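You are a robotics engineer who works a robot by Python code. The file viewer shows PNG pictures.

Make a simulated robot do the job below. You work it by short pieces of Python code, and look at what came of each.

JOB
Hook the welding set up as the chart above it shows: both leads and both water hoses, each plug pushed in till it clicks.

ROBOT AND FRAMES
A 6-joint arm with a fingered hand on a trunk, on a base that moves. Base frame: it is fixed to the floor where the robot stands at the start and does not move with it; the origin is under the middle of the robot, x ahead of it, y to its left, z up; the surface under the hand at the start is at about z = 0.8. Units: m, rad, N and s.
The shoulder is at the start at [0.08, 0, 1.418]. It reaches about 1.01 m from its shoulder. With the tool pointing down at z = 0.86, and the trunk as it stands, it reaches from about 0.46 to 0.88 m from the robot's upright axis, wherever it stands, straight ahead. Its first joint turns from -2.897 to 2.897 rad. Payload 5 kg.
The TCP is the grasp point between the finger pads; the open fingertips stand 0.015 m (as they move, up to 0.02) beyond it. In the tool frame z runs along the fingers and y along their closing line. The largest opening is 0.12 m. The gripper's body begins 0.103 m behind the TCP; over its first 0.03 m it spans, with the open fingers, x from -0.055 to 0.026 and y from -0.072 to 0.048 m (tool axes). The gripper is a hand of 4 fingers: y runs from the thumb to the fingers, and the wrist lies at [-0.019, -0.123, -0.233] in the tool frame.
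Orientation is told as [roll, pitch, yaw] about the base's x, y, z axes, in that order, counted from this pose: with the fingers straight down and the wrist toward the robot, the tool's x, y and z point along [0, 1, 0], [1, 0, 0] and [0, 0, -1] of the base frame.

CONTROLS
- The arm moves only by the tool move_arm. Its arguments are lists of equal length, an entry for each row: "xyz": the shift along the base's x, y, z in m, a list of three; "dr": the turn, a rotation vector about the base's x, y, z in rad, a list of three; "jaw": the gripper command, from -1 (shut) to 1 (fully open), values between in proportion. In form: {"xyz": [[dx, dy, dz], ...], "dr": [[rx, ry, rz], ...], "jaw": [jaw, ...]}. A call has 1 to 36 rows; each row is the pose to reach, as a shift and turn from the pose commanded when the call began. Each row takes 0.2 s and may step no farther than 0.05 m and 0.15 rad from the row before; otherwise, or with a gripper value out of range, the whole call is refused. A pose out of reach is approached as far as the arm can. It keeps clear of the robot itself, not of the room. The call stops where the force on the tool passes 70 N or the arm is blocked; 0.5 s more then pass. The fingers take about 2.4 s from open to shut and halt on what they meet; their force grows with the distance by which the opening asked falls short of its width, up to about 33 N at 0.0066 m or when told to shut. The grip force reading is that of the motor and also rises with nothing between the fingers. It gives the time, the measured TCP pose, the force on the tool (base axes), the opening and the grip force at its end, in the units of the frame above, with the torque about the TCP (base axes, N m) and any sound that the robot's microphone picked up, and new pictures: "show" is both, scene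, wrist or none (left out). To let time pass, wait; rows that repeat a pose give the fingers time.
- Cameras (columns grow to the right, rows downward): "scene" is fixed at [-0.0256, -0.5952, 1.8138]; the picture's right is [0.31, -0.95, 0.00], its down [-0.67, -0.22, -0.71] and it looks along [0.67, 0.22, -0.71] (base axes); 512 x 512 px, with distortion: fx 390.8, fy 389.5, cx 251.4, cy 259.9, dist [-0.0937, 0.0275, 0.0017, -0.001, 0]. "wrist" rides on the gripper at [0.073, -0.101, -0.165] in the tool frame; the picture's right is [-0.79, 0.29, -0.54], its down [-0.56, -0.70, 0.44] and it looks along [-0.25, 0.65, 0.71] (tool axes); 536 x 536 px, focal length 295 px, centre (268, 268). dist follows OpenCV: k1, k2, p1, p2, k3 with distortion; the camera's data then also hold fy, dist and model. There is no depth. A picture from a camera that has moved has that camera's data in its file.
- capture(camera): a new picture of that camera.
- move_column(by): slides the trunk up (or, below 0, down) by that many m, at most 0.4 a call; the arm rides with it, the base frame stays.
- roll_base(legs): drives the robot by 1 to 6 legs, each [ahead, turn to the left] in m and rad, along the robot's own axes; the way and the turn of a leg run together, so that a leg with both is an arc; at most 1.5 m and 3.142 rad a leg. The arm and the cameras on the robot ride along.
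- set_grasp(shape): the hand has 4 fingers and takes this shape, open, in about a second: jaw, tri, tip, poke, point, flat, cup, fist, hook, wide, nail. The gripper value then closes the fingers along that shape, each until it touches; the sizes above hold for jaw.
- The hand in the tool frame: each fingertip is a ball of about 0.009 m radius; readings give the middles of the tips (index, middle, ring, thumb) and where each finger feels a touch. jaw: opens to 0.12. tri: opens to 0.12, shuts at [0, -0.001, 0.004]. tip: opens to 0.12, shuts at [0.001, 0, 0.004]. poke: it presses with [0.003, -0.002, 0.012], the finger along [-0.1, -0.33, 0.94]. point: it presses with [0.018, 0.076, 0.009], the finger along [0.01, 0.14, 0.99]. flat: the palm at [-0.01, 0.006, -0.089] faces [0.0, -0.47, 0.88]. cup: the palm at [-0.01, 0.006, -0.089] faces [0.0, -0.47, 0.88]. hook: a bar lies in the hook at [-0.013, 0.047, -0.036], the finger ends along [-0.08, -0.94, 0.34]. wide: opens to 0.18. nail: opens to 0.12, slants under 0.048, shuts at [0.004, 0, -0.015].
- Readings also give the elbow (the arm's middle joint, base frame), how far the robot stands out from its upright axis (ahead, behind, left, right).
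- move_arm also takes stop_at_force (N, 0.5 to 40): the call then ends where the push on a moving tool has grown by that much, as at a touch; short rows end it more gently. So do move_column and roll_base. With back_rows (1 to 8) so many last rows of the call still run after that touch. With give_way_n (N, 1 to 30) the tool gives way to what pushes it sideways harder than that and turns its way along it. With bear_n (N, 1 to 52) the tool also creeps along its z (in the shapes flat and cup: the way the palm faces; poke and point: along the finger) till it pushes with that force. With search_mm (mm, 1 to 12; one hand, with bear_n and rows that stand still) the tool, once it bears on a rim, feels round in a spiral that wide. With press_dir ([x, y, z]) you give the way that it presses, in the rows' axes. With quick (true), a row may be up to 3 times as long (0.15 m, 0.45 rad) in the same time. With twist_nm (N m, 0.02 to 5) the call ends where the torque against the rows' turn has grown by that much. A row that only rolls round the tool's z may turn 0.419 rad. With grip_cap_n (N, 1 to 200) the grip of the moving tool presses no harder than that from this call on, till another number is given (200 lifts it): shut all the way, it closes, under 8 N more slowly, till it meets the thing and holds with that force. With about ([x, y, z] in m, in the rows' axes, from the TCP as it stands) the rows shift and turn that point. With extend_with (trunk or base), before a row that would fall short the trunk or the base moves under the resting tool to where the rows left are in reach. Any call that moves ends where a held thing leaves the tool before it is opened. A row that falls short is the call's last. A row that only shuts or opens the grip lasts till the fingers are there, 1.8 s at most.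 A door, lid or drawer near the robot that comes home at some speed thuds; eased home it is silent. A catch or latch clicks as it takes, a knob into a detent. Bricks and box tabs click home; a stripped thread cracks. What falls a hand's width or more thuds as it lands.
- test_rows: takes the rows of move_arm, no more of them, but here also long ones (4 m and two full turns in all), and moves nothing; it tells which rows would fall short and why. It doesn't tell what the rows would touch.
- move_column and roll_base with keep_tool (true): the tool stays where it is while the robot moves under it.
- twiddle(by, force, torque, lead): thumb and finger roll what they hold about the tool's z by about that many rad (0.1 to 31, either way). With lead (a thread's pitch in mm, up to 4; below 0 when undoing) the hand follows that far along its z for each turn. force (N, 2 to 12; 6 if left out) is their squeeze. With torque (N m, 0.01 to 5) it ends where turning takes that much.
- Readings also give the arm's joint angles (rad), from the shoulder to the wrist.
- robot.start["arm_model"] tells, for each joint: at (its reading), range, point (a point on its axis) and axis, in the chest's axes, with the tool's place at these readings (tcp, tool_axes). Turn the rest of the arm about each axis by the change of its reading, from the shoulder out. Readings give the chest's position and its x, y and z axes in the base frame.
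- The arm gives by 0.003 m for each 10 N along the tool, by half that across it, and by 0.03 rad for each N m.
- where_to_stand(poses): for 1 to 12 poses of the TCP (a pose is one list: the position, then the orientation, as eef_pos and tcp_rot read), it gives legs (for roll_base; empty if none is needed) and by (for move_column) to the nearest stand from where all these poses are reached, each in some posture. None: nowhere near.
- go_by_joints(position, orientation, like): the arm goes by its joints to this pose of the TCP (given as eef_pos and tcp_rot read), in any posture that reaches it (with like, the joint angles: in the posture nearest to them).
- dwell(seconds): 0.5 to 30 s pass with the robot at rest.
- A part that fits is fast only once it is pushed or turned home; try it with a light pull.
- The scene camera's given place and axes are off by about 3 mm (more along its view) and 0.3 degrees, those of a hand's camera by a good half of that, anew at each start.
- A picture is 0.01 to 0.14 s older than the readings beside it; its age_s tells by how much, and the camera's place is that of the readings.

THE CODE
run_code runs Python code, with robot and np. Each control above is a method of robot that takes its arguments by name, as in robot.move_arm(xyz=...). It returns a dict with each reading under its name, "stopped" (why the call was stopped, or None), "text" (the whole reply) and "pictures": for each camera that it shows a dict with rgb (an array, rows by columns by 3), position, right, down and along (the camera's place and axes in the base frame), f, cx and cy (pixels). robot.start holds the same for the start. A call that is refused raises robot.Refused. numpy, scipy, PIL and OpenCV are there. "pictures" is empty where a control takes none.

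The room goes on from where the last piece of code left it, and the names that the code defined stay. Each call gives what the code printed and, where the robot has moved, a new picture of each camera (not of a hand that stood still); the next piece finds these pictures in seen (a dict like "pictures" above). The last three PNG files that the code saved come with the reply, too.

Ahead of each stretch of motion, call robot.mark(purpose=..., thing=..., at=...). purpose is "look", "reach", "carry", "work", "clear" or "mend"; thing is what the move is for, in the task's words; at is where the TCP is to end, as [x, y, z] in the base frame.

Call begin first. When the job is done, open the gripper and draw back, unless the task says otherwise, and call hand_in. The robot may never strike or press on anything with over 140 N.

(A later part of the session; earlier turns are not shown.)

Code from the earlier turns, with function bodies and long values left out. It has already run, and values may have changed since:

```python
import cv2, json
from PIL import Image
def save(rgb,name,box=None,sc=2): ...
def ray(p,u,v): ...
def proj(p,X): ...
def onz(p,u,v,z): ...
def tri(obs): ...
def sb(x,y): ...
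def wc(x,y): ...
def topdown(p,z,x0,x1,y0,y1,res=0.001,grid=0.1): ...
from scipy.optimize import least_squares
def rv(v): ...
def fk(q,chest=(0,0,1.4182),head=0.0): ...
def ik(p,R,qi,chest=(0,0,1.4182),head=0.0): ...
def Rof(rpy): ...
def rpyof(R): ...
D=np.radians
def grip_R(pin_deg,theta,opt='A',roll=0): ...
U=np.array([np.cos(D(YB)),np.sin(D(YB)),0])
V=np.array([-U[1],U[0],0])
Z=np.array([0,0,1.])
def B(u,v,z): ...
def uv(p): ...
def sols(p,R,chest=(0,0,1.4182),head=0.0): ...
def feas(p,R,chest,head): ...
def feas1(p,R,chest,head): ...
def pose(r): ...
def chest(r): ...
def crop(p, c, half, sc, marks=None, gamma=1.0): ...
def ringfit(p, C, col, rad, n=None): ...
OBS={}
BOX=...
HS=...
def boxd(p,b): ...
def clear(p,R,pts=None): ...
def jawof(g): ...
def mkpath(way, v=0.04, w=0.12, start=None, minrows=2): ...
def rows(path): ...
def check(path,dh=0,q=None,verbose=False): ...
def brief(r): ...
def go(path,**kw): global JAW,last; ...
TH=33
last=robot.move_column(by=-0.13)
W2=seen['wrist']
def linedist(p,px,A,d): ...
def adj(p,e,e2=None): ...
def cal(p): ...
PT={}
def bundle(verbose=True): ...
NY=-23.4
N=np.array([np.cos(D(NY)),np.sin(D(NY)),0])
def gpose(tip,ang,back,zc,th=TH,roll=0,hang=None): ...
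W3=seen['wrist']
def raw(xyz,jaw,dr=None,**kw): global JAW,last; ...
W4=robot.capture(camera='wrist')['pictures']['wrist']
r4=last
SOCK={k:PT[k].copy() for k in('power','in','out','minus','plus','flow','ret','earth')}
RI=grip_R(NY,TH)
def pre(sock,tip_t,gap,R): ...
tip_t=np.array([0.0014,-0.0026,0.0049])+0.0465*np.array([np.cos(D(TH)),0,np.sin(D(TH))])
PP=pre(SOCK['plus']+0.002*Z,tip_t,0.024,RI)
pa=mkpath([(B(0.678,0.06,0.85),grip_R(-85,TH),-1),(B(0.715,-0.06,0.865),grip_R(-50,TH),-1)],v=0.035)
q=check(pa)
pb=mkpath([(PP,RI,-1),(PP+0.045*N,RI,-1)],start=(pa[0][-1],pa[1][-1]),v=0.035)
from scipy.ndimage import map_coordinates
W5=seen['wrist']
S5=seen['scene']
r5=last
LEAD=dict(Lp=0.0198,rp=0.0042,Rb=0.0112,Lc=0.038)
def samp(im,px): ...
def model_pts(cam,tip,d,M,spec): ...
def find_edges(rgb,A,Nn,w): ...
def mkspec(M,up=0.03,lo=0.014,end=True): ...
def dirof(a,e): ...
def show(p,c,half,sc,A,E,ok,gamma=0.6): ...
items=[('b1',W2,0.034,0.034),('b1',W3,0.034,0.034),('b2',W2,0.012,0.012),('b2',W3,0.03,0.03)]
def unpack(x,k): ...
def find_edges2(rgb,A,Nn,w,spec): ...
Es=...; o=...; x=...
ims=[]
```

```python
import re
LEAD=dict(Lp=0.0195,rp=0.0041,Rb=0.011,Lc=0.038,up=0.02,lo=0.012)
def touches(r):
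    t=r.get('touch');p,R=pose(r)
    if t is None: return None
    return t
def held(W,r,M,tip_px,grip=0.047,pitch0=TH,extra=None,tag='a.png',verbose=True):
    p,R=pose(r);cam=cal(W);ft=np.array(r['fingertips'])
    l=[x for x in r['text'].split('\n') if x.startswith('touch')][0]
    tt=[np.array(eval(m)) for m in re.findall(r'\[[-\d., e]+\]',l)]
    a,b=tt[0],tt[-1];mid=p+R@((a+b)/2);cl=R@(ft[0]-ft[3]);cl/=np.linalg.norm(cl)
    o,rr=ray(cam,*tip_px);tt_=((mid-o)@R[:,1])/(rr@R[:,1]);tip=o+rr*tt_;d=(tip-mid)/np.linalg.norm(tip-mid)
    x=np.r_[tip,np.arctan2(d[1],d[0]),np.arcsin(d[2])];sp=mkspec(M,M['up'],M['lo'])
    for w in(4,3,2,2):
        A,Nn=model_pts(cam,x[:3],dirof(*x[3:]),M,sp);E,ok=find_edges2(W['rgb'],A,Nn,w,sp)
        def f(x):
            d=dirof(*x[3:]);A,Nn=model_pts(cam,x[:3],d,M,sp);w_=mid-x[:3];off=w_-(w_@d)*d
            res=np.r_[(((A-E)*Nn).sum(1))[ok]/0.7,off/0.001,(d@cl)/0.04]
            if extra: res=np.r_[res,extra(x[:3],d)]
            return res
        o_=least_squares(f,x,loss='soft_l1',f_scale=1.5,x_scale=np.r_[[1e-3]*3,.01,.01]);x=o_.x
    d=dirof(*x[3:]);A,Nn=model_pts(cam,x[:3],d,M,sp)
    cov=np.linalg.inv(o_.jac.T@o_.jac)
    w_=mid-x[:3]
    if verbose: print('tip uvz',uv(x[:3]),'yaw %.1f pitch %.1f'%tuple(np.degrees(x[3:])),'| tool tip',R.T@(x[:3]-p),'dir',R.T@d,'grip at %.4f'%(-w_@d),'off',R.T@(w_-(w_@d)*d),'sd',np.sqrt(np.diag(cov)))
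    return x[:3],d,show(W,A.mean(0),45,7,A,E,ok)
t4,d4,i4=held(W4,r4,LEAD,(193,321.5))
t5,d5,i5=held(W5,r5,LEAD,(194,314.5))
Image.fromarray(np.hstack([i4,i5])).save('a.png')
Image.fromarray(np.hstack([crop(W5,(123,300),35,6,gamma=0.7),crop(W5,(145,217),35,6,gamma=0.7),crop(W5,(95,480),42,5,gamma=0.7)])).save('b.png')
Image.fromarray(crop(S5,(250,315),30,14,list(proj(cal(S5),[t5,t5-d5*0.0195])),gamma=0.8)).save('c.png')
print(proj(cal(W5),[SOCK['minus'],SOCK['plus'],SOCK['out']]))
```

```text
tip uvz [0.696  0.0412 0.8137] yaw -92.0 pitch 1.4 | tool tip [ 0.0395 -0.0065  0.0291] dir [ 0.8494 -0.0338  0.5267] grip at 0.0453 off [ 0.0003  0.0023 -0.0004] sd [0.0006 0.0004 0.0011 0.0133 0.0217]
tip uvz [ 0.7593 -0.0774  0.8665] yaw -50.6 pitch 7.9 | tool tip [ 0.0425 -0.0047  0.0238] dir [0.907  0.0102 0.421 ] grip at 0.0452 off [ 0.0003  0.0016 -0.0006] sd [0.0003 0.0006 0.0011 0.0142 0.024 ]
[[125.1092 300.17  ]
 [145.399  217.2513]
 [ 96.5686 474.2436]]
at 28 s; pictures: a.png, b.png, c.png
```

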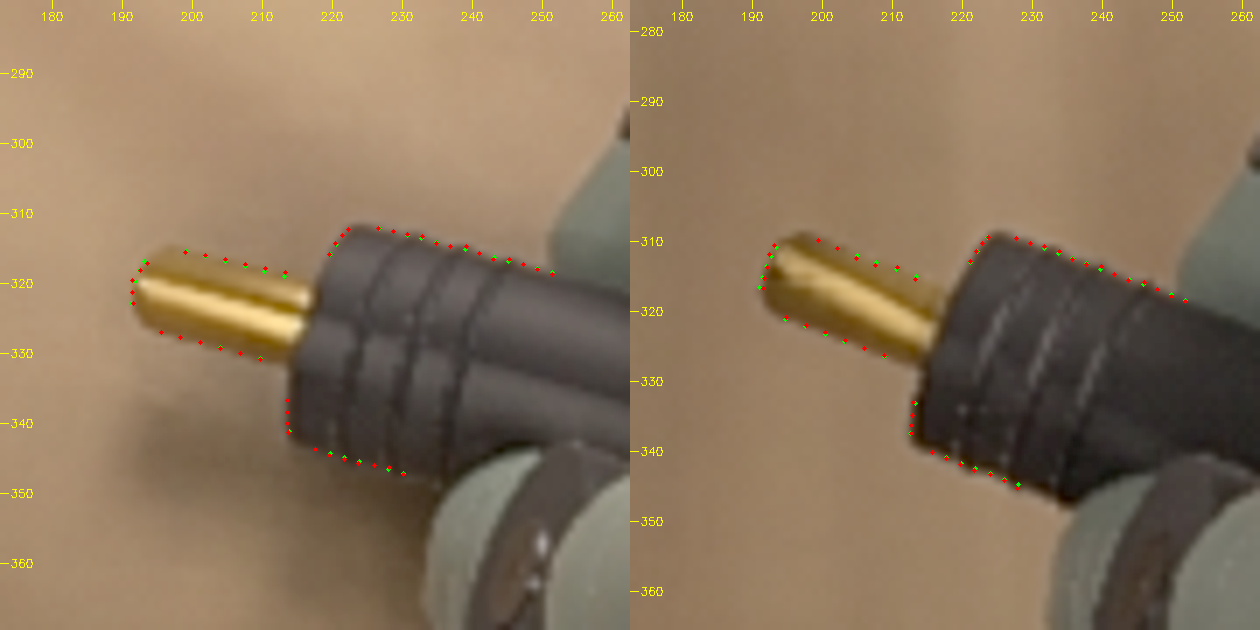

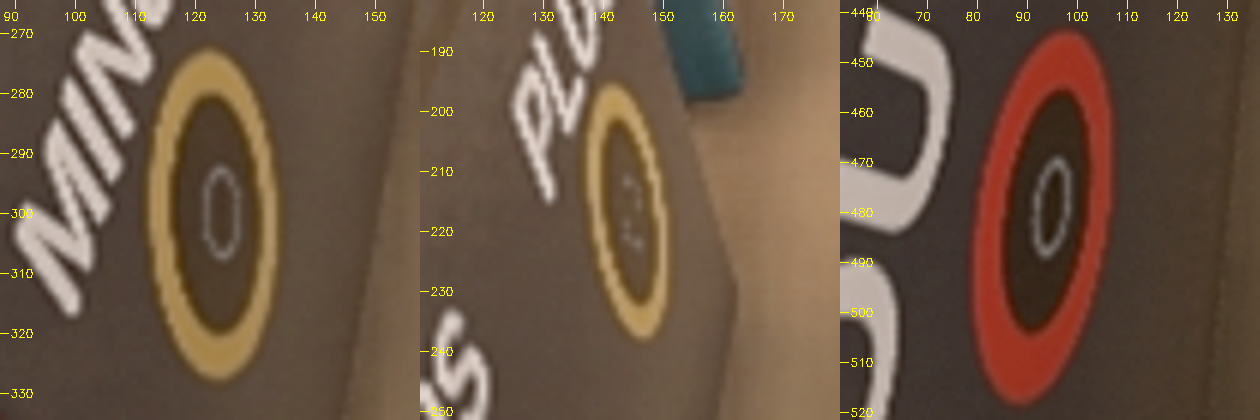

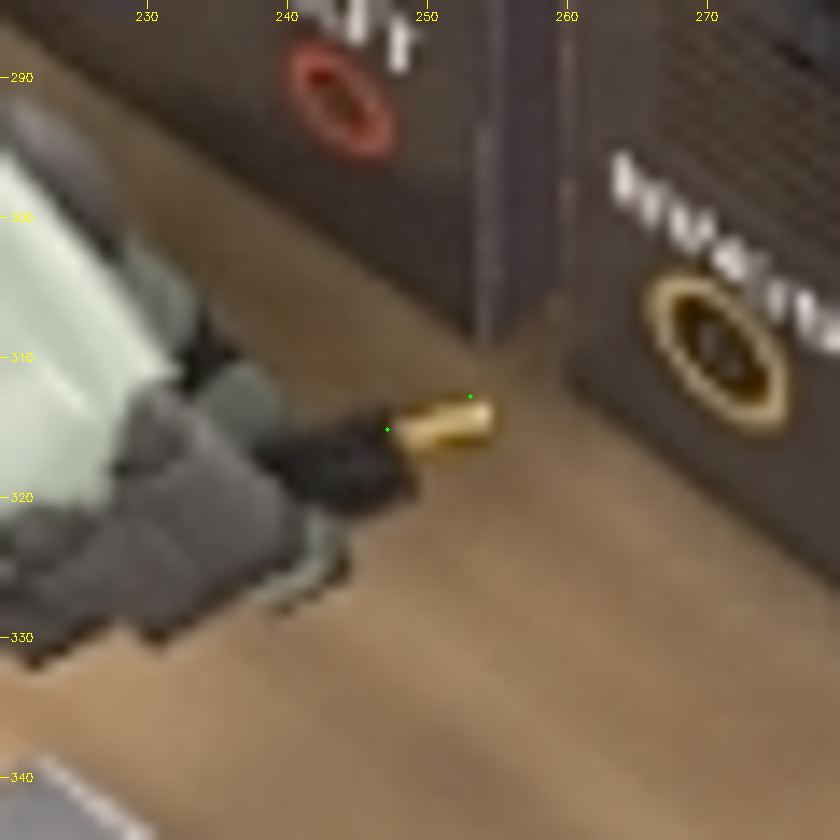

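```python
def ringedge(W,C,ro,ri,w=(5,2.5,2),arc=None):
    # fit centre (2 px dof, at the depth of C) and radii of a ring from its edges
    cam=cal(W);L=np.cross(Z,N);a=np.linspace(0,2*np.pi,40,endpoint=False)
    if arc is not None: a=a[arc(np.degrees(a))]
    def pts(x):
        out=[];nn=[];Cc=C+0.001*(x[0]*cam['right']+x[1]*cam['down'])
        for rr in(ro*x[2],ri*x[2]):
            P1=proj(cam,Cc+rr*(np.outer(np.cos(a),L)+np.outer(np.sin(a),Z)));P2=proj(cam,Cc+rr*(np.outer(np.cos(a+.02),L)+np.outer(np.sin(a+.02),Z)))
            T=P2-P1;T/=np.linalg.norm(T,axis=1)[:,None];out.append(P1);nn.append(np.stack([-T[:,1],T[:,0]],1))
        return np.vstack(out),np.vstack(nn),Cc
    im=W['rgb'].astype(np.float32);sat=(im.max(2)-im.min(2))
    def score(dx,dy):
        Cc=C+0.001*(dx*cam['right']+dy*cam['down']);px=proj(cam,Cc+(ro+ri)/2*(np.outer(np.cos(a),L)+np.outer(np.sin(a),Z)))
        return map_coordinates(sat,[px[:,1],px[:,0]],order=1).mean()
    _,dx,dy=max((score(dx,dy),dx,dy) for dx in np.arange(-6,6.1,.5) for dy in np.arange(-6,6.1,.5))
    x=np.array([dx,dy,1.0])
    for ww in(2.0,1.5,1.5):
        A,Nn,_=pts(x);E,ok=find_edges(W['rgb'],A,Nn,ww)
        x=least_squares(lambda x:((pts(x)[0]-E)*Nn).sum(1)[ok]/0.4,x,loss='soft_l1').x
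    A,Nn,Cc=pts(x)
    return proj(cam,Cc)[0],x[2],show(W,A.mean(0),45,5,A,E,ok,0.8)
RG_={'y':(0.0195,0.0145),'w':(0.0145,0.0095)}
ims=[]
for k,t in(('minus','y'),('plus','y'),('out','w')):
    px,sc_,im=ringedge(W5,SOCK[k],*RG_[t]);print(k,px,sc_);ims.append(im);OBS[k].append((W5,*px))
Image.fromarray(np.hstack(ims)).save('a.png')
OBS['t5']=[(W5,*proj(cal(W5),t5)[0]),(S5,254.2,314.2)]
OBS['b1tip']=[(W2,*proj(cal(W2),x[:3])[0]),(W3,*proj(cal(W3),x[:3])[0])]+OBS['b1tip'][1:]
OBS['b2tip']=[(W2,*proj(cal(W2),x[5:8])[0]),(W3,*proj(cal(W3),x[5:8])[0])]+OBS['b2tip'][1:]
bundle()
```

```text
minus [123.7371 300.2648] 1.0599380399452385
plus [144.326  217.1008] 1.0549605697198416
out [ 94.4119 478.806 ] 1.0688381105702307
power [ 0.8036 -0.1751  0.8553] [0.8053 0.1669 0.8553] [-0.1  0.1  0.1 -0. ]
in [ 0.7705 -0.2524  0.8575] [0.8066 0.0828 0.8575] [ 0. -0. -0.  0.]
out [ 0.7415 -0.3216  0.8584] [0.8082 0.0078 0.8584] [-0.   0.  -0.2 -0.2 -0.2  0.2 -0.1 -0.1]
minus [ 0.6991 -0.4243  0.8594] [ 0.8113 -0.1033  0.8594] [ 0.1 -0.2  0.1 -0.   0.   0. ]
plus [ 0.6551 -0.5142  0.8598] [ 0.8076 -0.2033  0.8598] [ 0.1 -0.2  0.  -0.   0.1 -0.1  0.1  0.1]
flow [ 0.5883 -0.6733  0.8598] [ 0.8113 -0.3758  0.8598] [ 0. -0.  0.  0.]
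ret [ 0.5539 -0.7562  0.8599] [ 0.8136 -0.4655  0.8599] [-0.   0.1 -0.  -0.1]
a [ 0.4117 -0.3476  0.91  ] [ 0.5175 -0.1501  0.91  ] [-0.1 -0.  -0.4  0.1 -0.2  0. ]
b [ 0.4132 -0.3316  0.9103] [ 0.5124 -0.1349  0.9103] [ 0.1  0.  -0.2 -0.1 -0.1  0. ]
h [ 0.4867 -0.3291  0.9101] [ 0.5784 -0.1027  0.9101] [-0.2  0.3 -0.2 -0.1]
cd [ 0.4004 -0.3461  0.9103] [ 0.5065 -0.1533  0.9103] [-0.1  0.  -0.   0.1 -0.1 -0. ]
b1tip [ 0.7106 -0.2534  0.8118] [0.7522 0.0575 0.8118] [-0.1 -0.   0.   0.  -0.6  0.4 -0.1 -0.7  0.1  0.5]
b2tip [ 0.6454 -0.2451  0.8118] [0.6892 0.0386 0.8118] [ 0.  -0.  -0.   0.   0.3  0.1 -0.1  0.  -0.4  0.2]
b1sh [ 0.7117 -0.2338  0.8117] [0.7453 0.0759 0.8117] [ 0.2 -0.   0.7 -0. ]
b1rear [ 0.7142 -0.1739  0.8111] [0.7232 0.1316 0.8111] [-0.1 -0.  -0.5 -0.3  0.6  0. ]
b2sh [ 0.6472 -0.2257  0.8104] [0.683  0.0571 0.8104] [0.2 0.  0.4 0.1]
b2rear [ 0.6523 -0.1665  0.8122] [0.6636 0.1132 0.8122] [-0.1 -0.   0.3 -0.1]
rBtip [ 0.4783 -0.2455  0.8125] [ 0.5368 -0.0297  0.8125] [-0.2 -0.  -0.1  0.1 -0.1 -0. ]
rAtip [ 0.4962 -0.2862  0.8079] [ 0.5697 -0.0597  0.8079] [-0.1 -0.  -0.1  0.1]
rArear [ 0.5163 -0.2367  0.8081] [ 0.5679 -0.0062  0.8081] [ 0.5  0.1  0.4 -0.4]
rBrear [ 0.5147 -0.2055  0.8086] [0.5538 0.0216 0.8086] [ 0.2  0.1  0.2 -0.2]
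bl1tip [ 0.5047 -0.4878  0.8085] [ 0.6595 -0.2404  0.8085] [ 0.   0.   0.1  0.2  0.2 -0.3]
bl2tip [ 0.4468 -0.4621  0.8076] [ 0.5961 -0.2404  0.8076] [ 0.   0.3  0.2 -0.3]
earth [ 0.3958 -0.3355  0.8589] [ 0.4981 -0.1455  0.8589] [-0.1  0.1 -0.  -0.1]
t5 [ 0.6612 -0.3819  0.8648] [ 0.7594 -0.0799  0.8648] [-0.  -0.  -0.1  0.1]
wrist [ 0.0016 -0.0011  0.0013  0.0022  0.0012 -0.0028] scene [-0.0015 -0.0013  0.0036  0.0022  0.0009 -0.002 ] pp [0.0001 0.0001 0.0001 0.0003 0.0002 0.0007] cost 15.299912312247216
at 28 s; pictures: a.png
```

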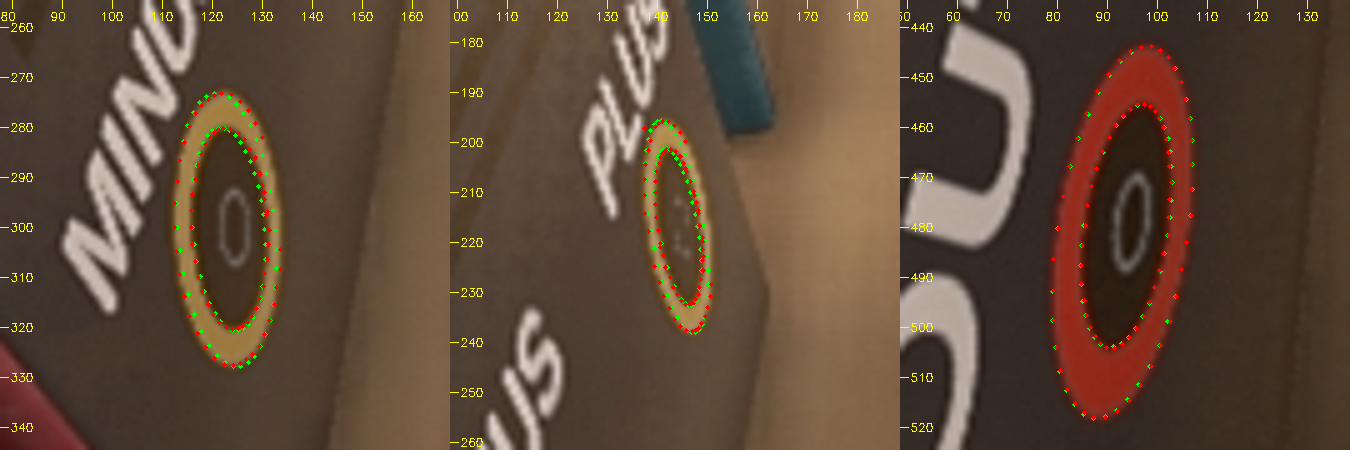

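```python
ZB=0.80;BOX['bench']=([0.44,-0.64,0.7],[1.15,0.545,ZB]);BOX['earth']=([0.497,-0.199,0.79],[0.615,-0.093,0.911]);HS['cam']=([0.073,-0.101,-0.165],0.022)
SOCK={k:PT[k].copy() for k in SOCK}
for k in SOCK: SOCK[k][2]=0.8596 if k not in('power',) else 0.858
def nrm(a,b):
    d=PT[a]-PT[b];return np.degrees(np.arctan2(-d[0],d[1]))
print(nrm('power','out'),nrm('minus','plus'),nrm('flow','ret'))
for Rb,rp,Lp in((0.011,0.0041,0.0195),(0.0112,0.0042,0.0198),(0.0114,0.0042,0.02)):
    M=dict(LEAD,Rb=Rb,rp=rp,Lp=Lp)
    held(W4,r4,M,(193,321.5));held(W5,r5,M,(194,314.5))
print(uv(PT['t5']))
```

```text
-22.963195249908825 -26.06525797578346 -22.568437536622742
tip uvz [0.6953 0.0408 0.8142] yaw -91.8 pitch 1.7 | tool tip [ 0.0399 -0.0057  0.0288] dir [ 0.8516 -0.0373  0.5229] grip at 0.0454 off [ 0.0002  0.0014 -0.0002] sd [0.0006 0.0003 0.0011 0.0132 0.0216]
tip uvz [ 0.759  -0.0783  0.8672] yaw -50.5 pitch 8.1 | tool tip [ 0.043  -0.0038  0.0233] dir [0.9083 0.0084 0.4182] grip at 0.0455 off [ 0.0001  0.0006 -0.0001] sd [0.0003 0.0006 0.0011 0.0139 0.0238]
tip uvz [0.6947 0.04   0.8128] yaw -92.5 pitch 0.7 | tool tip [ 0.0396 -0.0049  0.0303] dir [ 0.8431 -0.0257  0.5371] grip at 0.0459 off [ 0.0005  0.0011 -0.0008] sd [0.0006 0.0004 0.0011 0.0131 0.0213]
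tip uvz [ 0.7591 -0.0793  0.8658] yaw -51.3 pitch 6.9 | tool tip [ 0.0427 -0.0029  0.0248] dir [0.8997 0.0226 0.4359] grip at 0.0458 off [ 0.0003  0.0004 -0.0007] sd [0.0003 0.0006 0.0011 0.0136 0.0232]
tip uvz [0.6943 0.0394 0.8116] yaw -92.8 pitch 0.4 | tool tip [ 0.0393 -0.0042  0.0315] dir [ 0.8406 -0.0205  0.5413] grip at 0.0463 off [ 0.001   0.0007 -0.0015] sd [0.0007 0.0004 0.0012 0.0132 0.0215]
tip uvz [ 0.7592 -0.08    0.8647] yaw -51.7 pitch 6.5 | tool tip [ 0.0424 -0.0023  0.0259] dir [0.8965 0.0292 0.442 ] grip at 0.0461 off [ 0.0007  0.0001 -0.0014] sd [0.0003 0.0007 0.0011 0.0136 0.0233]
[ 0.7594 -0.0799  0.8648]
at 28 s; pictures: none, as the robot has not moved
```

```python
LEAD.update(Rb=0.0114,rp=0.0042,Lp=0.02)
NYS={'power':-23.0,'in':-23.0,'out':-23.0,'minus':-26.0,'plus':-26.0,'flow':-22.6,'ret':-22.6,'earth':-24.0}
def nvec(k): return dirof(D(NYS[k]),0)
def minrot(a,b):
    c=np.cross(a,b);s_=np.linalg.norm(c)
    return np.eye(3) if s_<1e-9 else rv(c/s_*np.arctan2(s_,a@b))
def inhand(r,tip,d):
    p,R=pose(r);return R.T@(tip-p),R.T@d
def target(k,tt,dt,gap,roll=0,Rnom=None):
    n=nvec(k);Rn=grip_R(NYS[k],TH,'A',roll) if Rnom is None else Rnom
    R=minrot(Rn@dt,n)@Rn
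    return SOCK[k]-n*gap-R@tt,R
t5,d5,_=held(W5,r5,LEAD,(194,314.5));tt,dt=inhand(r5,t5,d5)
PP,RP=target('plus',tt,dt,0.018)
last=robot.move_column(by=-0.07,keep_tool=True);brief(last)
pb=mkpath([(B(0.728,-0.15,0.866),grip_R(-36,TH-4),-1),(PP,RP,-1)],v=0.035)
q=check(pb);check(mkpath([(PP+0.04*nvec('plus'),RP,-1)],start=(PP,RP)),0,q)
go(pb)
```

```text
tip uvz [ 0.7592 -0.08    0.8647] yaw -51.7 pitch 6.5 | tool tip [ 0.0424 -0.0023  0.0259] dir [0.8965 0.0292 0.442 ] grip at 0.0461 off [ 0.0007  0.0001 -0.0014] sd [0.0003 0.0007 0.0011 0.0136 0.0233]
t 31.7 uvz [ 0.7144 -0.0609  0.8643] stopped None F(uvz) [-0.8  1.3 -0.3] T [0.03, -0.03, -0.07] gap 0.0151 grip 33.6 q [-0.066, 0.672, 0.0, 1.382, -0.565, -1.424, 1.518]
fingertips: [[0.0025, 0.0143, 0.0041], [-0.0107, -0.0025, -0.069], [-0.0328, -0.0057, -0.0777], [0.0016, -0.02, 0.003]]
touch: [[0.0024, 0.0076, 0.0061], -, -, [0.0011, -0.0127, 0.0045]]
rows 6 ikerr 0.0000 margin 0.61 jump 0.18 clear (np.float64(0.018), 'palm2', 'earth') q end [ 0.17  1.06  0.64 -0.17 -0.95  0.93]
rows 2 ikerr 0.0090 margin 0.17 jump 0.28 clear (np.float64(0.013), 'cam', 'inv') q end [ 0.13  1.26  0.21 -0.25 -0.72  1.06]
t 33.7 uvz [ 0.7406 -0.204   0.8632] stopped None F(uvz) [-0.3  1.7  0.3] T [0.04, -0.03, -0.12] gap 0.0147 grip 33.2 q [0.175, 1.058, 0.0, 0.653, -0.166, -0.956, 0.929]
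fingertips: [[0.0022, 0.0125, 0.0034], [-0.0107, -0.0025, -0.069], [-0.0328, -0.0057, -0.0777], [0.0023, -0.0195, 0.003]]
touch: [[0.0016, 0.0082, 0.0056], -, -, [0.0, -0.013, 0.0053]]
joints allow a turn about the tool's z of: [0.175, -0.873]
at 34 s; pictures: scene, wrist
```

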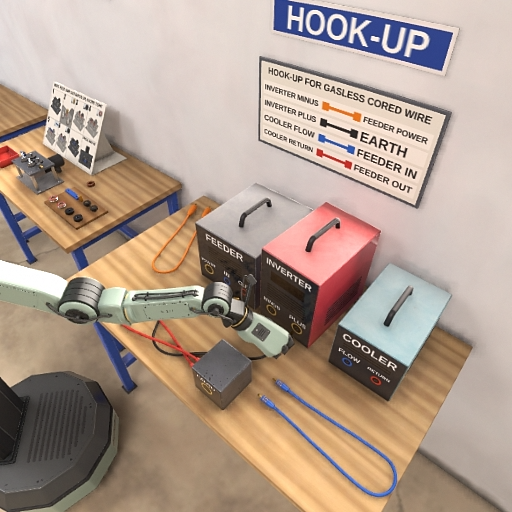

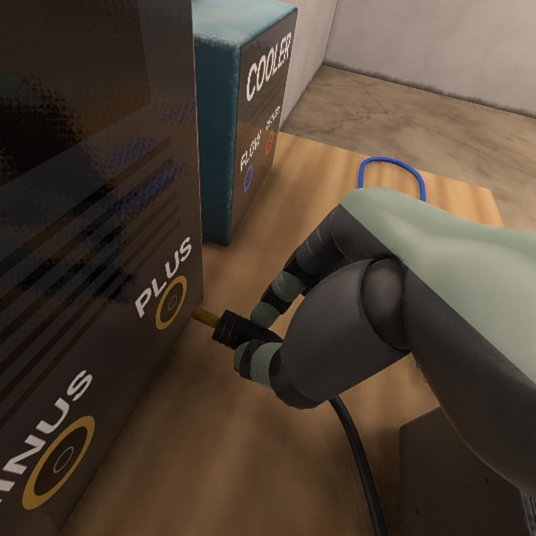

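```python
RG_={'y':(0.0206,0.0153),'w':(0.0155,0.0101)}
def ringedge2(W,k,arc=None):
    global N
    N0=N;N=nvec(k)
    try: return ringedge(W,SOCK[k],*RG_['y' if k in('power','minus','plus','earth') else 'w'],arc=arc)
    finally: N=N0
def align(k,M,tip_px,arc=None,r=None,W=None,S=None):
    r=r or last;W=W or seen['wrist'];S=S or seen['scene']
    tip,d,im=held(W,r,M,tip_px)
    px,sc_,im2=ringedge2(W,k,arc)
    o,rr=ray(cal(W),*px);C=o+rr*((SOCK[k]-o)@rr)
    n=nvec(k);L=np.cross(Z,n);e=tip-C
    print('ring px',px,'scale %.3f'%sc_,'ring shift',uv(C-SOCK[k]))
    print('tip-socket: along %.4f left %.4f up %.4f | yaw err %.1f pitch %.1f'%(e@n,e@L,e@Z,np.degrees(np.arctan2(d@L,d@n)),np.degrees(np.arcsin(d[2]))))
    c=proj(cal(S),tip)[0];im3=crop(S,c,21,15,list(proj(cal(S),[tip,tip-d*M['Lp'],C])),0.8)
    Image.fromarray(np.hstack([im,cv2.resize(im2,(630,630)),im3])).save('a.png')
    return tip,d,C
W6=seen['wrist'];S6=seen['scene'];r6=last
tip,d,C=align('plus',LEAD,(195,313))
print(robot.test_rows(xyz=[(0.04*nvec('plus')).tolist()],dr=[[0,0,0]],jaw=[-1])['text'])
save(S6['rgb'],'b.png',(80,230,330,430),4.5)
```

```text
tip uvz [ 0.7896 -0.2023  0.8595] yaw -26.9 pitch 7.9 | tool tip [ 0.0422 -0.0018  0.0251] dir [0.947  0.0473 0.3176] grip at 0.0455 off [ 0.0017  0.0016 -0.0052] sd [0.0002 0.0008 0.0014 0.0164 0.0292]
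ring px [171.8195 301.9837] scale 0.981 ring shift [-0.0008 -0.0004 -0.0001]
tip-socket: along -0.0173 left 0.0008 up -0.0000 | yaw err -0.9 pitch 7.9
would fall short: row 1 (row 1: the arm is stretched; short by 0.011 m and 0.0 rad; the last pose is in reach with the trunk moved by -0.05 m; with extend_with the robot looks for a place from which the rows are in reach)
fingertips at the last pose, as now bent (base frame): [[0.627, -0.519, 0.861], [0.593, -0.487, 0.921], [0.572, -0.475, 0.919], [0.64, -0.49, 0.862]]
at 34 s; pictures: scene, wrist, a.png, b.png
```

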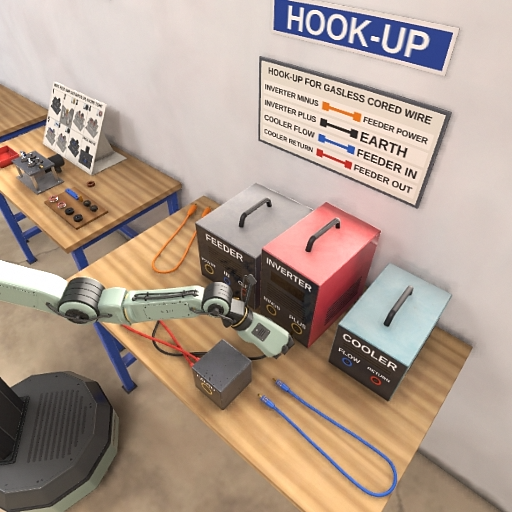

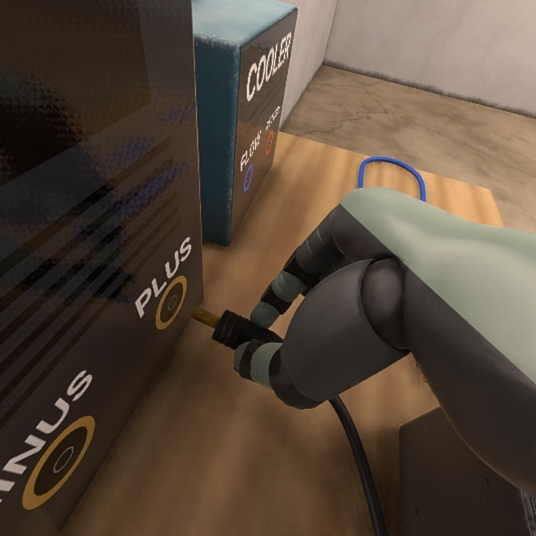

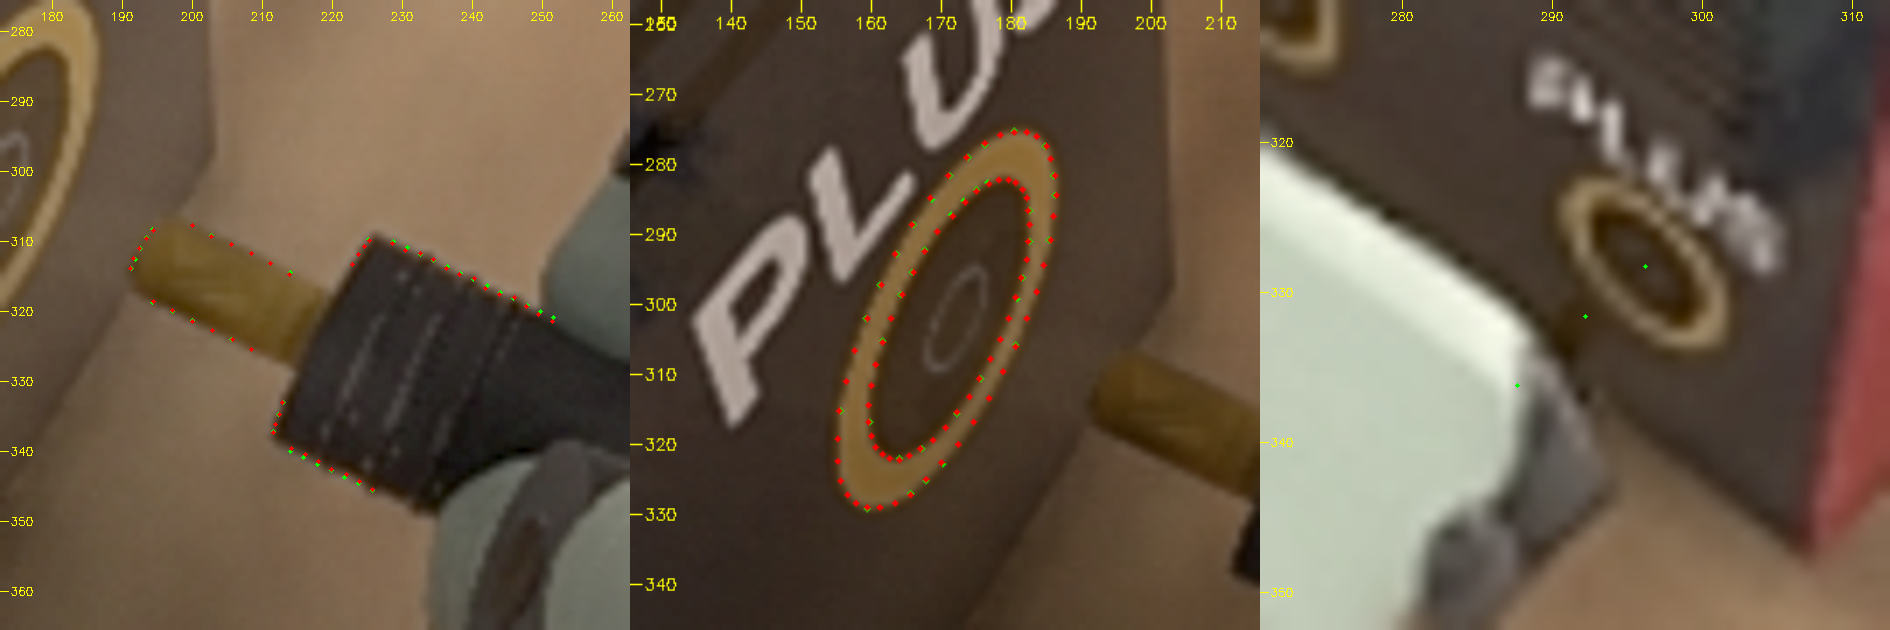

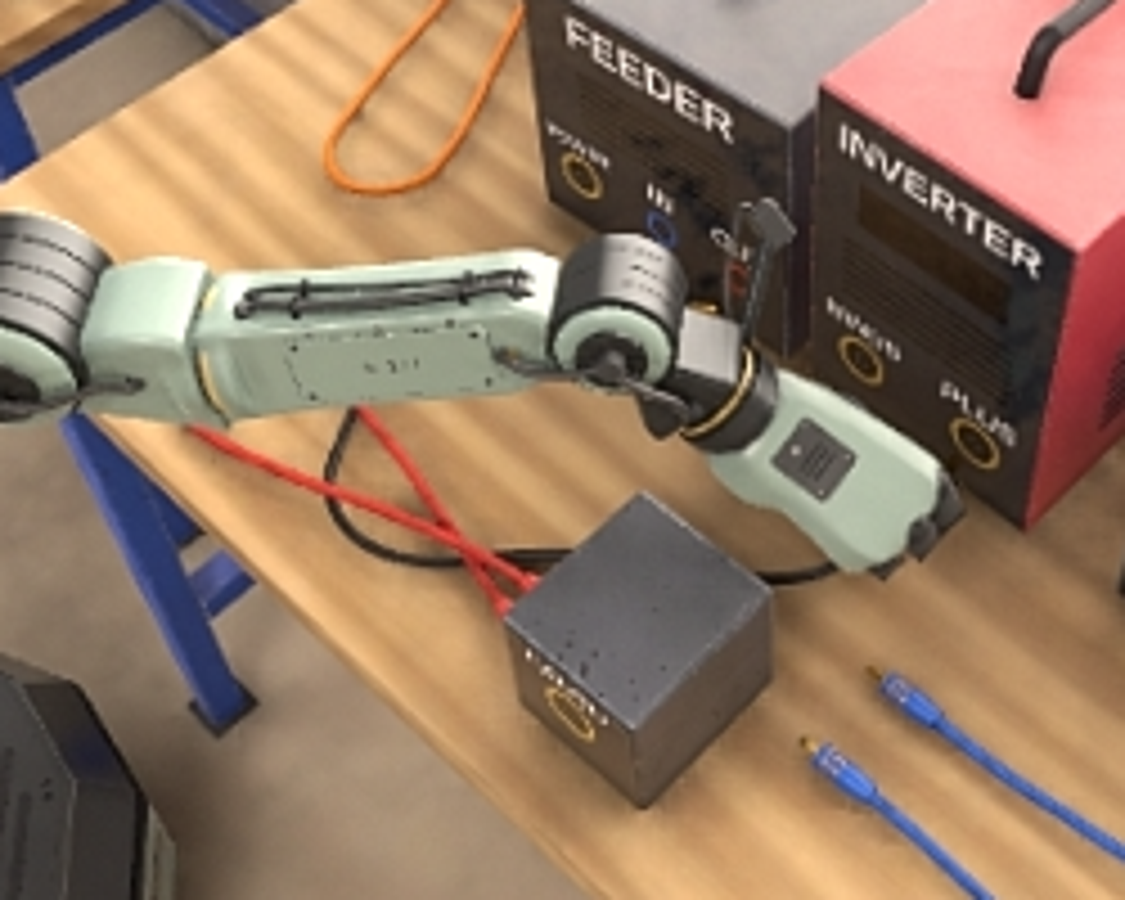

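```python
k='plus';n=nvec(k);L=np.cross(Z,n);p0,Q0=pose(last)
tt,dt=inhand(last,tip,d)
for sg in(1,-1):
    R1=rv(n*D(12*sg))@Q0;print(sg,uv(R1@np.array([0,-0.165,-0.289])))
dgoal=dirof(D(NYS[k]),D(5))
Rr=rv(n*D(-12))@Q0;R1=minrot(Rr@dt,dgoal)@Rr
P1=C-n*0.007-R1@tt
pa=mkpath([(P1,R1,-1)],v=0.02,w=0.08);q=check(pa)
check(mkpath([(P1+0.03*n+0.004*Z,R1,-1)],start=(P1,R1)),0,q)
```

```text
1 [-0.1302  0.1069  0.287 ]
-1 [-0.1264  0.2147  0.2206]
rows 4 ikerr 0.0000 margin 0.64 jump 0.09 clear (np.float64(0.032), 'cam', 'inv') q end [ 0.11  0.99  0.74 -0.41 -0.88  1.01]
rows 2 ikerr 0.0000 margin 0.42 jump 0.16 clear (np.float64(0.002), 'cam', 'inv') q end [ 0.08  1.13  0.45 -0.49 -0.76  1.13]
at 34 s; pictures: none, as the robot has not moved
```

```python
R1=minrot(Rr@dt,dirof(D(NYS[k]),D(7.5)))@Rr
P1=C-n*0.007-R1@tt-0.0003*Z
robot.mark(purpose="work",thing="black lead plug into INVERTER PLUS",at=(P1+0.027*n+0.005*Z).tolist())
pa=mkpath([(P1,R1,-1),(P1+0.013*n+0.0007*Z,R1,-1)],v=0.006,w=0.07);q=check(pa)
go(pa,stop_at_force=6)
```

```text
rows 7 ikerr 0.0000 margin 0.64 jump 0.07 clear (np.float64(0.026), 'cam', 'inv') q end [ 0.11  1.    0.68 -0.41 -0.82  1.06]
t 35.7 uvz [ 0.7597 -0.2045  0.8647] stopped stopped in row 7: the force on the tool changed by as much as was asked; the commanded pose now lies on the row's line, as far along as the tool got F(uvz) [-0.8  1.2 -1.3] T [0.03, -0.06, -0.08] gap 0.0142 grip 32.8 q [0.112, 0.986, 0.0, 0.721, -0.407, -0.827, 1.049]
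fingertips: [[0.0033, 0.0125, 0.004], [-0.0107, -0.0025, -0.069], [-0.0328, -0.0057, -0.0777], [0.0013, -0.0191, 0.0031]]
touch: [[0.0022, 0.0071, 0.0055], -, -, [0.0003, -0.0122, 0.0064]]
joints allow a turn about the tool's z of: [0.349, -1.047]
stopped in row 7: the force on the tool changed by as much as was asked; the commanded pose now lies on the row's line, as far along as the tool got
at 36 s; pictures: scene, wrist
```

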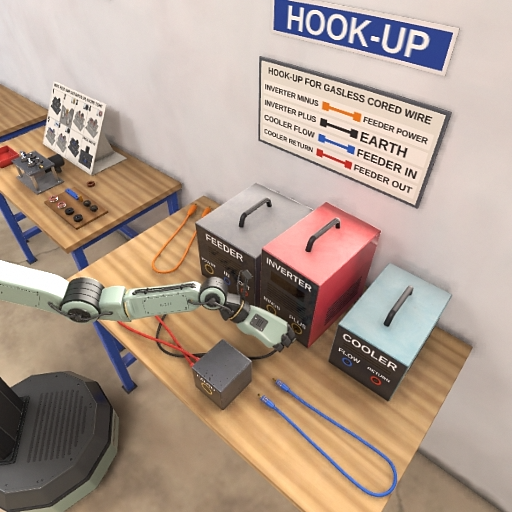

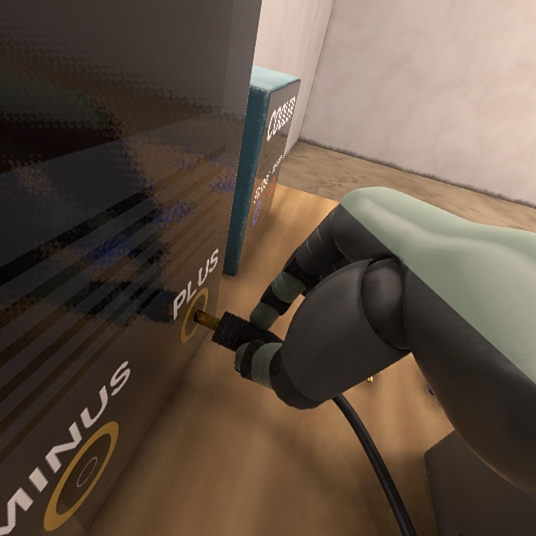

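```python
W7=seen['wrist'];S7=seen['scene'];r7=last
tip7,d7,C7=align('plus',LEAD,(196,315))
Image.fromarray(crop(W7,(215,325),50,12,gamma=0.5)).save('b.png')
print(uv(P1),uv(P1+0.013*n))
```

```text
tip uvz [ 0.8086 -0.2064  0.8574] yaw -28.5 pitch 4.1 | tool tip [ 0.0409 -0.0005  0.028 ] dir [0.9212 0.0741 0.3821] grip at 0.0451 off [ 0.0019  0.0013 -0.0048] sd [0.0003 0.0009 0.0011 0.0189 0.0234]
ring px [195.0224 314.48  ] scale 0.972 ring shift [-0.0007 -0.0007  0.0004]
tip-socket: along 0.0018 left -0.0023 up -0.0026 | yaw err -2.5 pitch 4.1
[ 0.7509 -0.2037  0.8639] [ 0.7639 -0.2042  0.8639]
at 36 s; pictures: a.png, b.png
```

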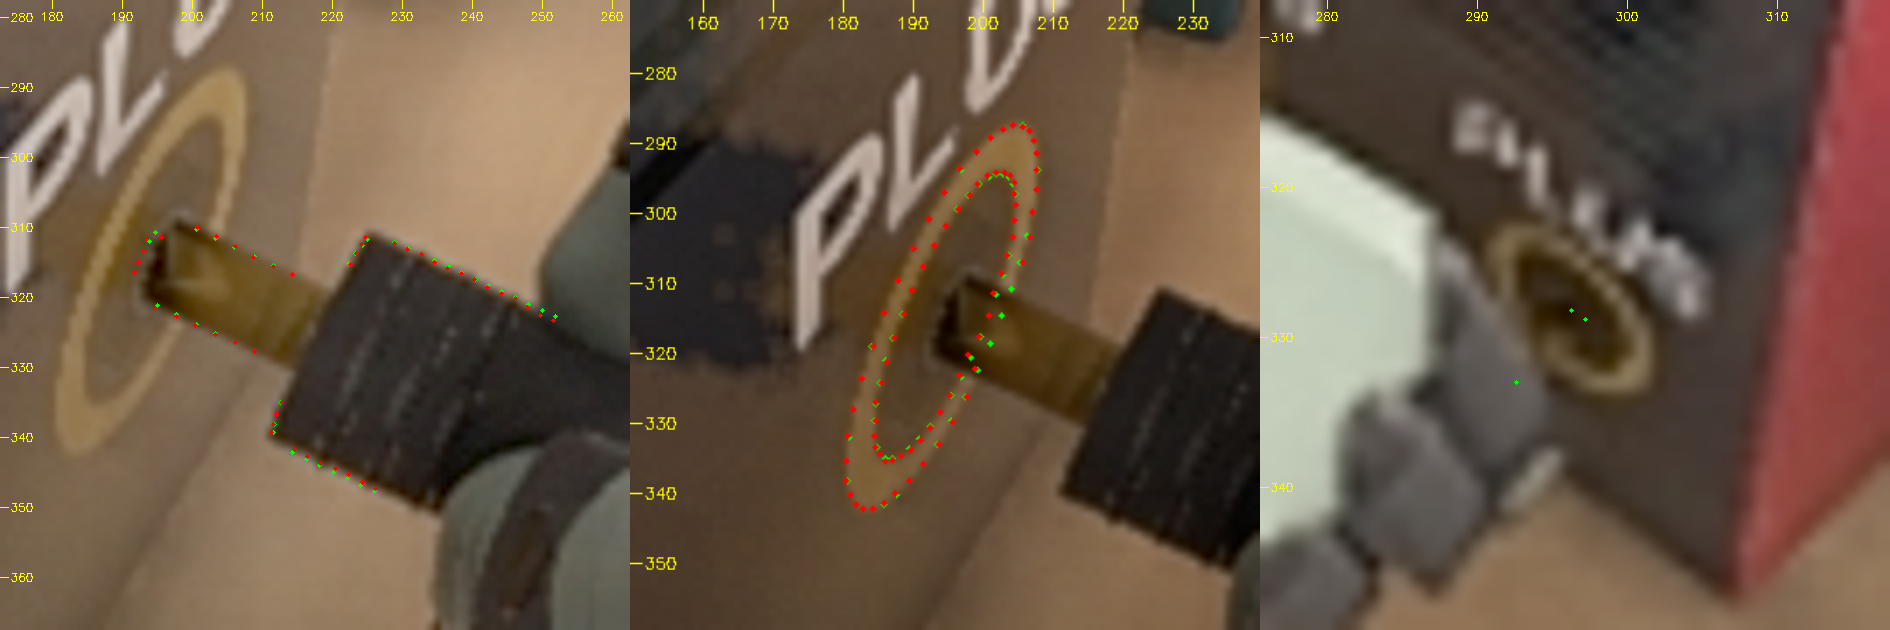

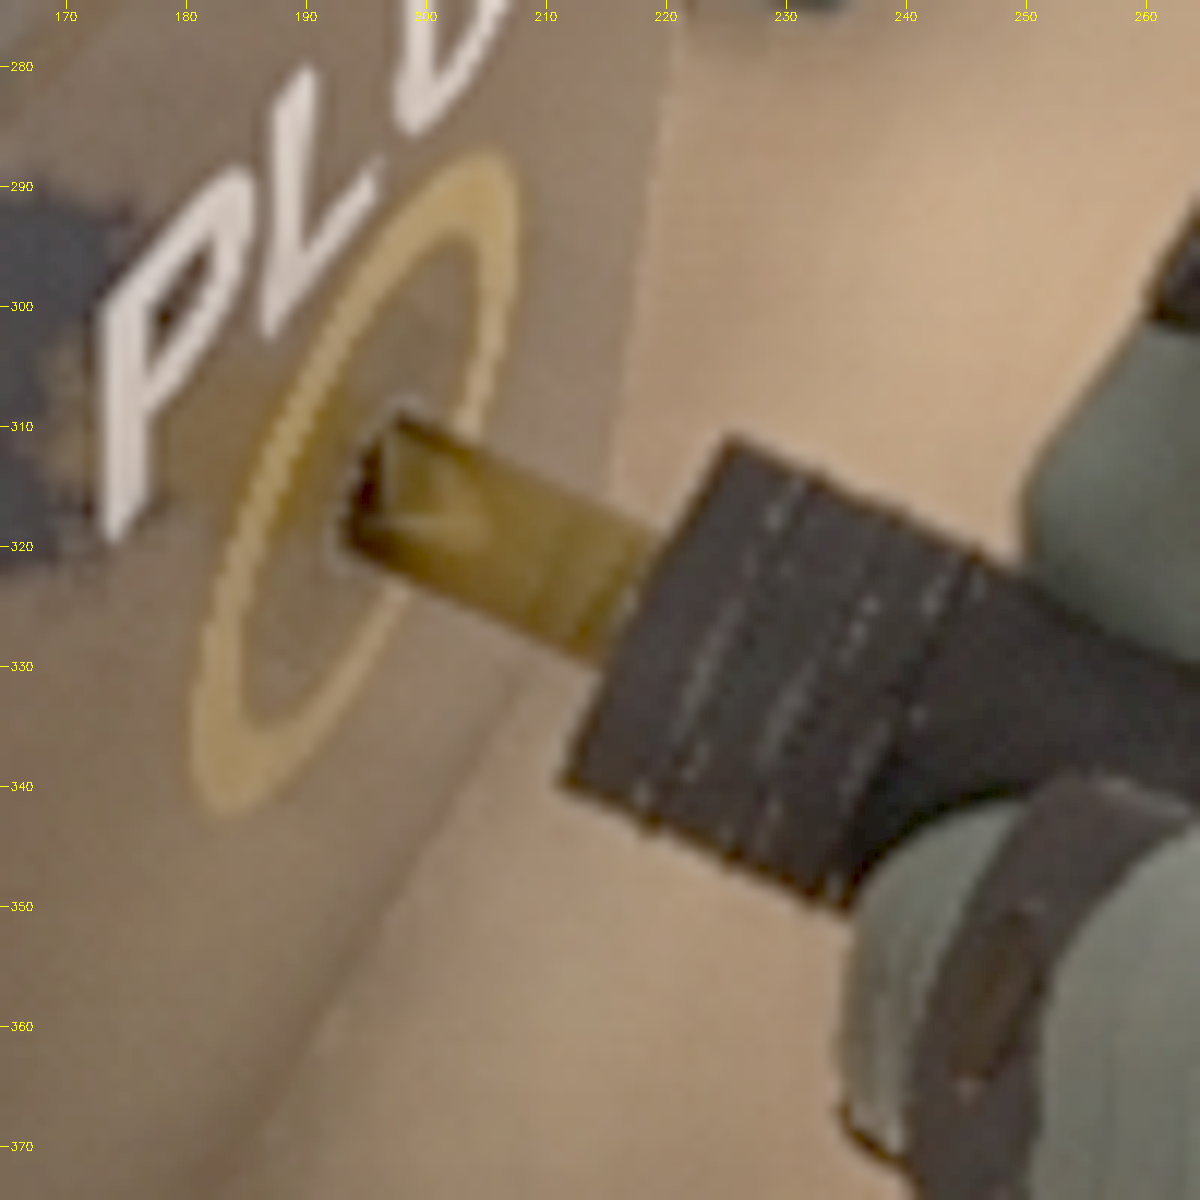

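```python
raw([[0,0,0]]*4,-1,bear_n=20,search_mm=3,press_dir=n.tolist())
Image.fromarray(crop(robot.capture(camera='wrist')['pictures']['wrist'],(230,330),50,10,gamma=0.5)).save('b.png')
```

```text
t 48.9 uvz [ 0.7933 -0.2068  0.8642] stopped None F(uvz) [-0.5  0.3 -0.4] T [0.04, -0.04, -0.03] gap 0.0 grip 33.5 q [0.08, 1.199, 0.0, 0.269, -0.562, -0.63, 1.255]
mean force: [0.03, -0.04, -0.06]
fingertips: [[0.0029, 0.0036, 0.005], [-0.0111, -0.005, -0.056], [-0.0331, -0.0086, -0.0666], [-0.0026, -0.01, 0.0044]]
out of reach, approached as far as the arm can: row 4 (row 4: the arm is stretched; short by 0.0 m and 0.0 rad)
joints allow a turn about the tool's z of: [0.0, 0.0]
at 49 s; pictures: scene, wrist, b.png
```

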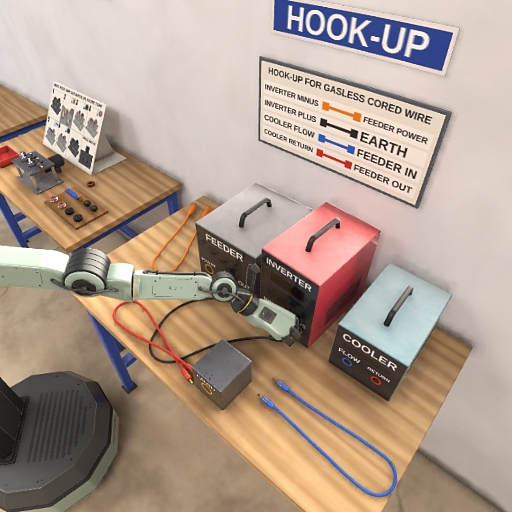

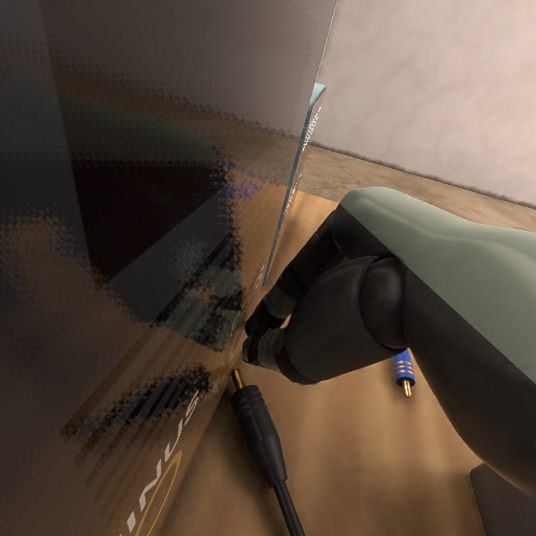

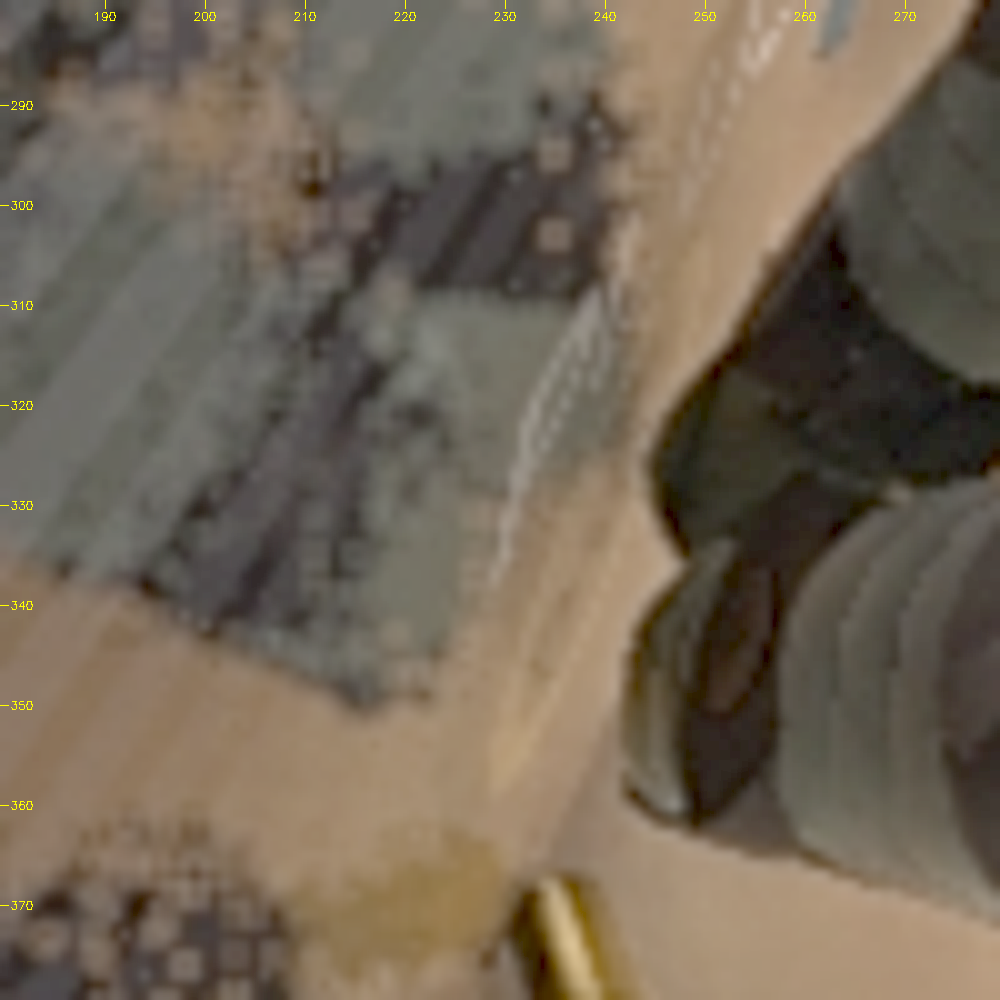

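```python
W8=seen['wrist'] if False else robot.capture(camera='wrist')['pictures']['wrist'];S8=robot.capture(camera='scene')['pictures']['scene'];r8=last
def lying(W,M,tip_px,rear_px,up=None,lo=None,zc=None,sz=0.0007):
    cam=cal(W);zc=zc or ZB+M['Rb'];tip=onz(cam,*tip_px,zc);rear=onz(cam,*rear_px,zc);d=tip-rear
    x=np.r_[tip,np.arctan2(d[1],d[0]),0];sp=mkspec(M,up or M['Lc']-0.003,lo or M['Lc']-0.003)
    for w in(4,3,2):
        A,Nn=model_pts(cam,x[:3],dirof(*x[3:]),M,sp);E,ok=find_edges2(W['rgb'],A,Nn,w,sp)
        def f(x):
            d=dirof(*x[3:]);A,Nn=model_pts(cam,x[:3],d,M,sp)
            return np.r_[(((A-E)*Nn).sum(1))[ok]/0.8,((x[:3]-d*(M['Lp']+M['Lc']*0.7))[2]-zc)/sz,x[4]/0.03]
        x=least_squares(f,x,loss='soft_l1',f_scale=1.5,x_scale=np.r_[[1e-3]*3,.01,.01]).x
    d=dirof(*x[3:]);A,Nn=model_pts(cam,x[:3],d,M,sp)
    print('tip',x[:3],'uvz',uv(x[:3]),'yaw %.1f pitch %.1f'%tuple(np.degrees(x[3:])),'| rough yaw %.1f'%np.degrees(np.arctan2(*(tip-rear)[[1,0]])))
    return x[:3],d,show(W,A.mean(0),60,6,A,E,ok)
tipL,dL,im=lying(W8,LEAD,(235,368),(280,484))
Image.fromarray(im).save('a.png')
def benchmap(p,z=0.806,u0=0.35,u1=0.95,v0=-0.66,v1=0.6,res=0.001):
    cam=cal(p);us=np.arange(u1,u0,-res);vs=np.arange(v1,v0,-res);Uu,Vv=np.meshgrid(us,vs,indexing='ij')
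    P=np.outer(Uu.ravel(),U)+np.outer(Vv.ravel(),V)+z*Z;px=proj(cam,P);px[((P-cam['position'])@cam['along'])<0.01]=-10
    m=px.reshape(Uu.shape+(2,)).astype(np.float32);im=np.ascontiguousarray(cv2.remap(p['rgb'],m[...,0],m[...,1],cv2.INTER_CUBIC))
    for u in np.arange(np.ceil(u0*10)/10,u1,0.1):
        rr=int(round((u1-u)/res));cv2.putText(im,'%.1f'%u,(2,rr),0,0.45,(255,255,0),1)
        for v in np.arange(np.ceil(v0*10)/10,v1,0.1):
            c=int(round((v1-v)/res));cv2.drawMarker(im,(c,rr),(0,255,255),cv2.MARKER_CROSS,7,1);cv2.putText(im,'%.1f'%v,(c-12,12),0,0.45,(255,255,0),1)
    return im
Image.fromarray(benchmap(S8)).save('b.png')
print(uv(W8['position']))
```

```text
tip [ 0.6523 -0.5167  0.8107] uvz [ 0.8061 -0.2067  0.8107] yaw -74.4 pitch 0.9 | rough yaw -75.3
[ 0.7895 -0.0686  1.0184]
at 52 s; pictures: a.png, b.png
```

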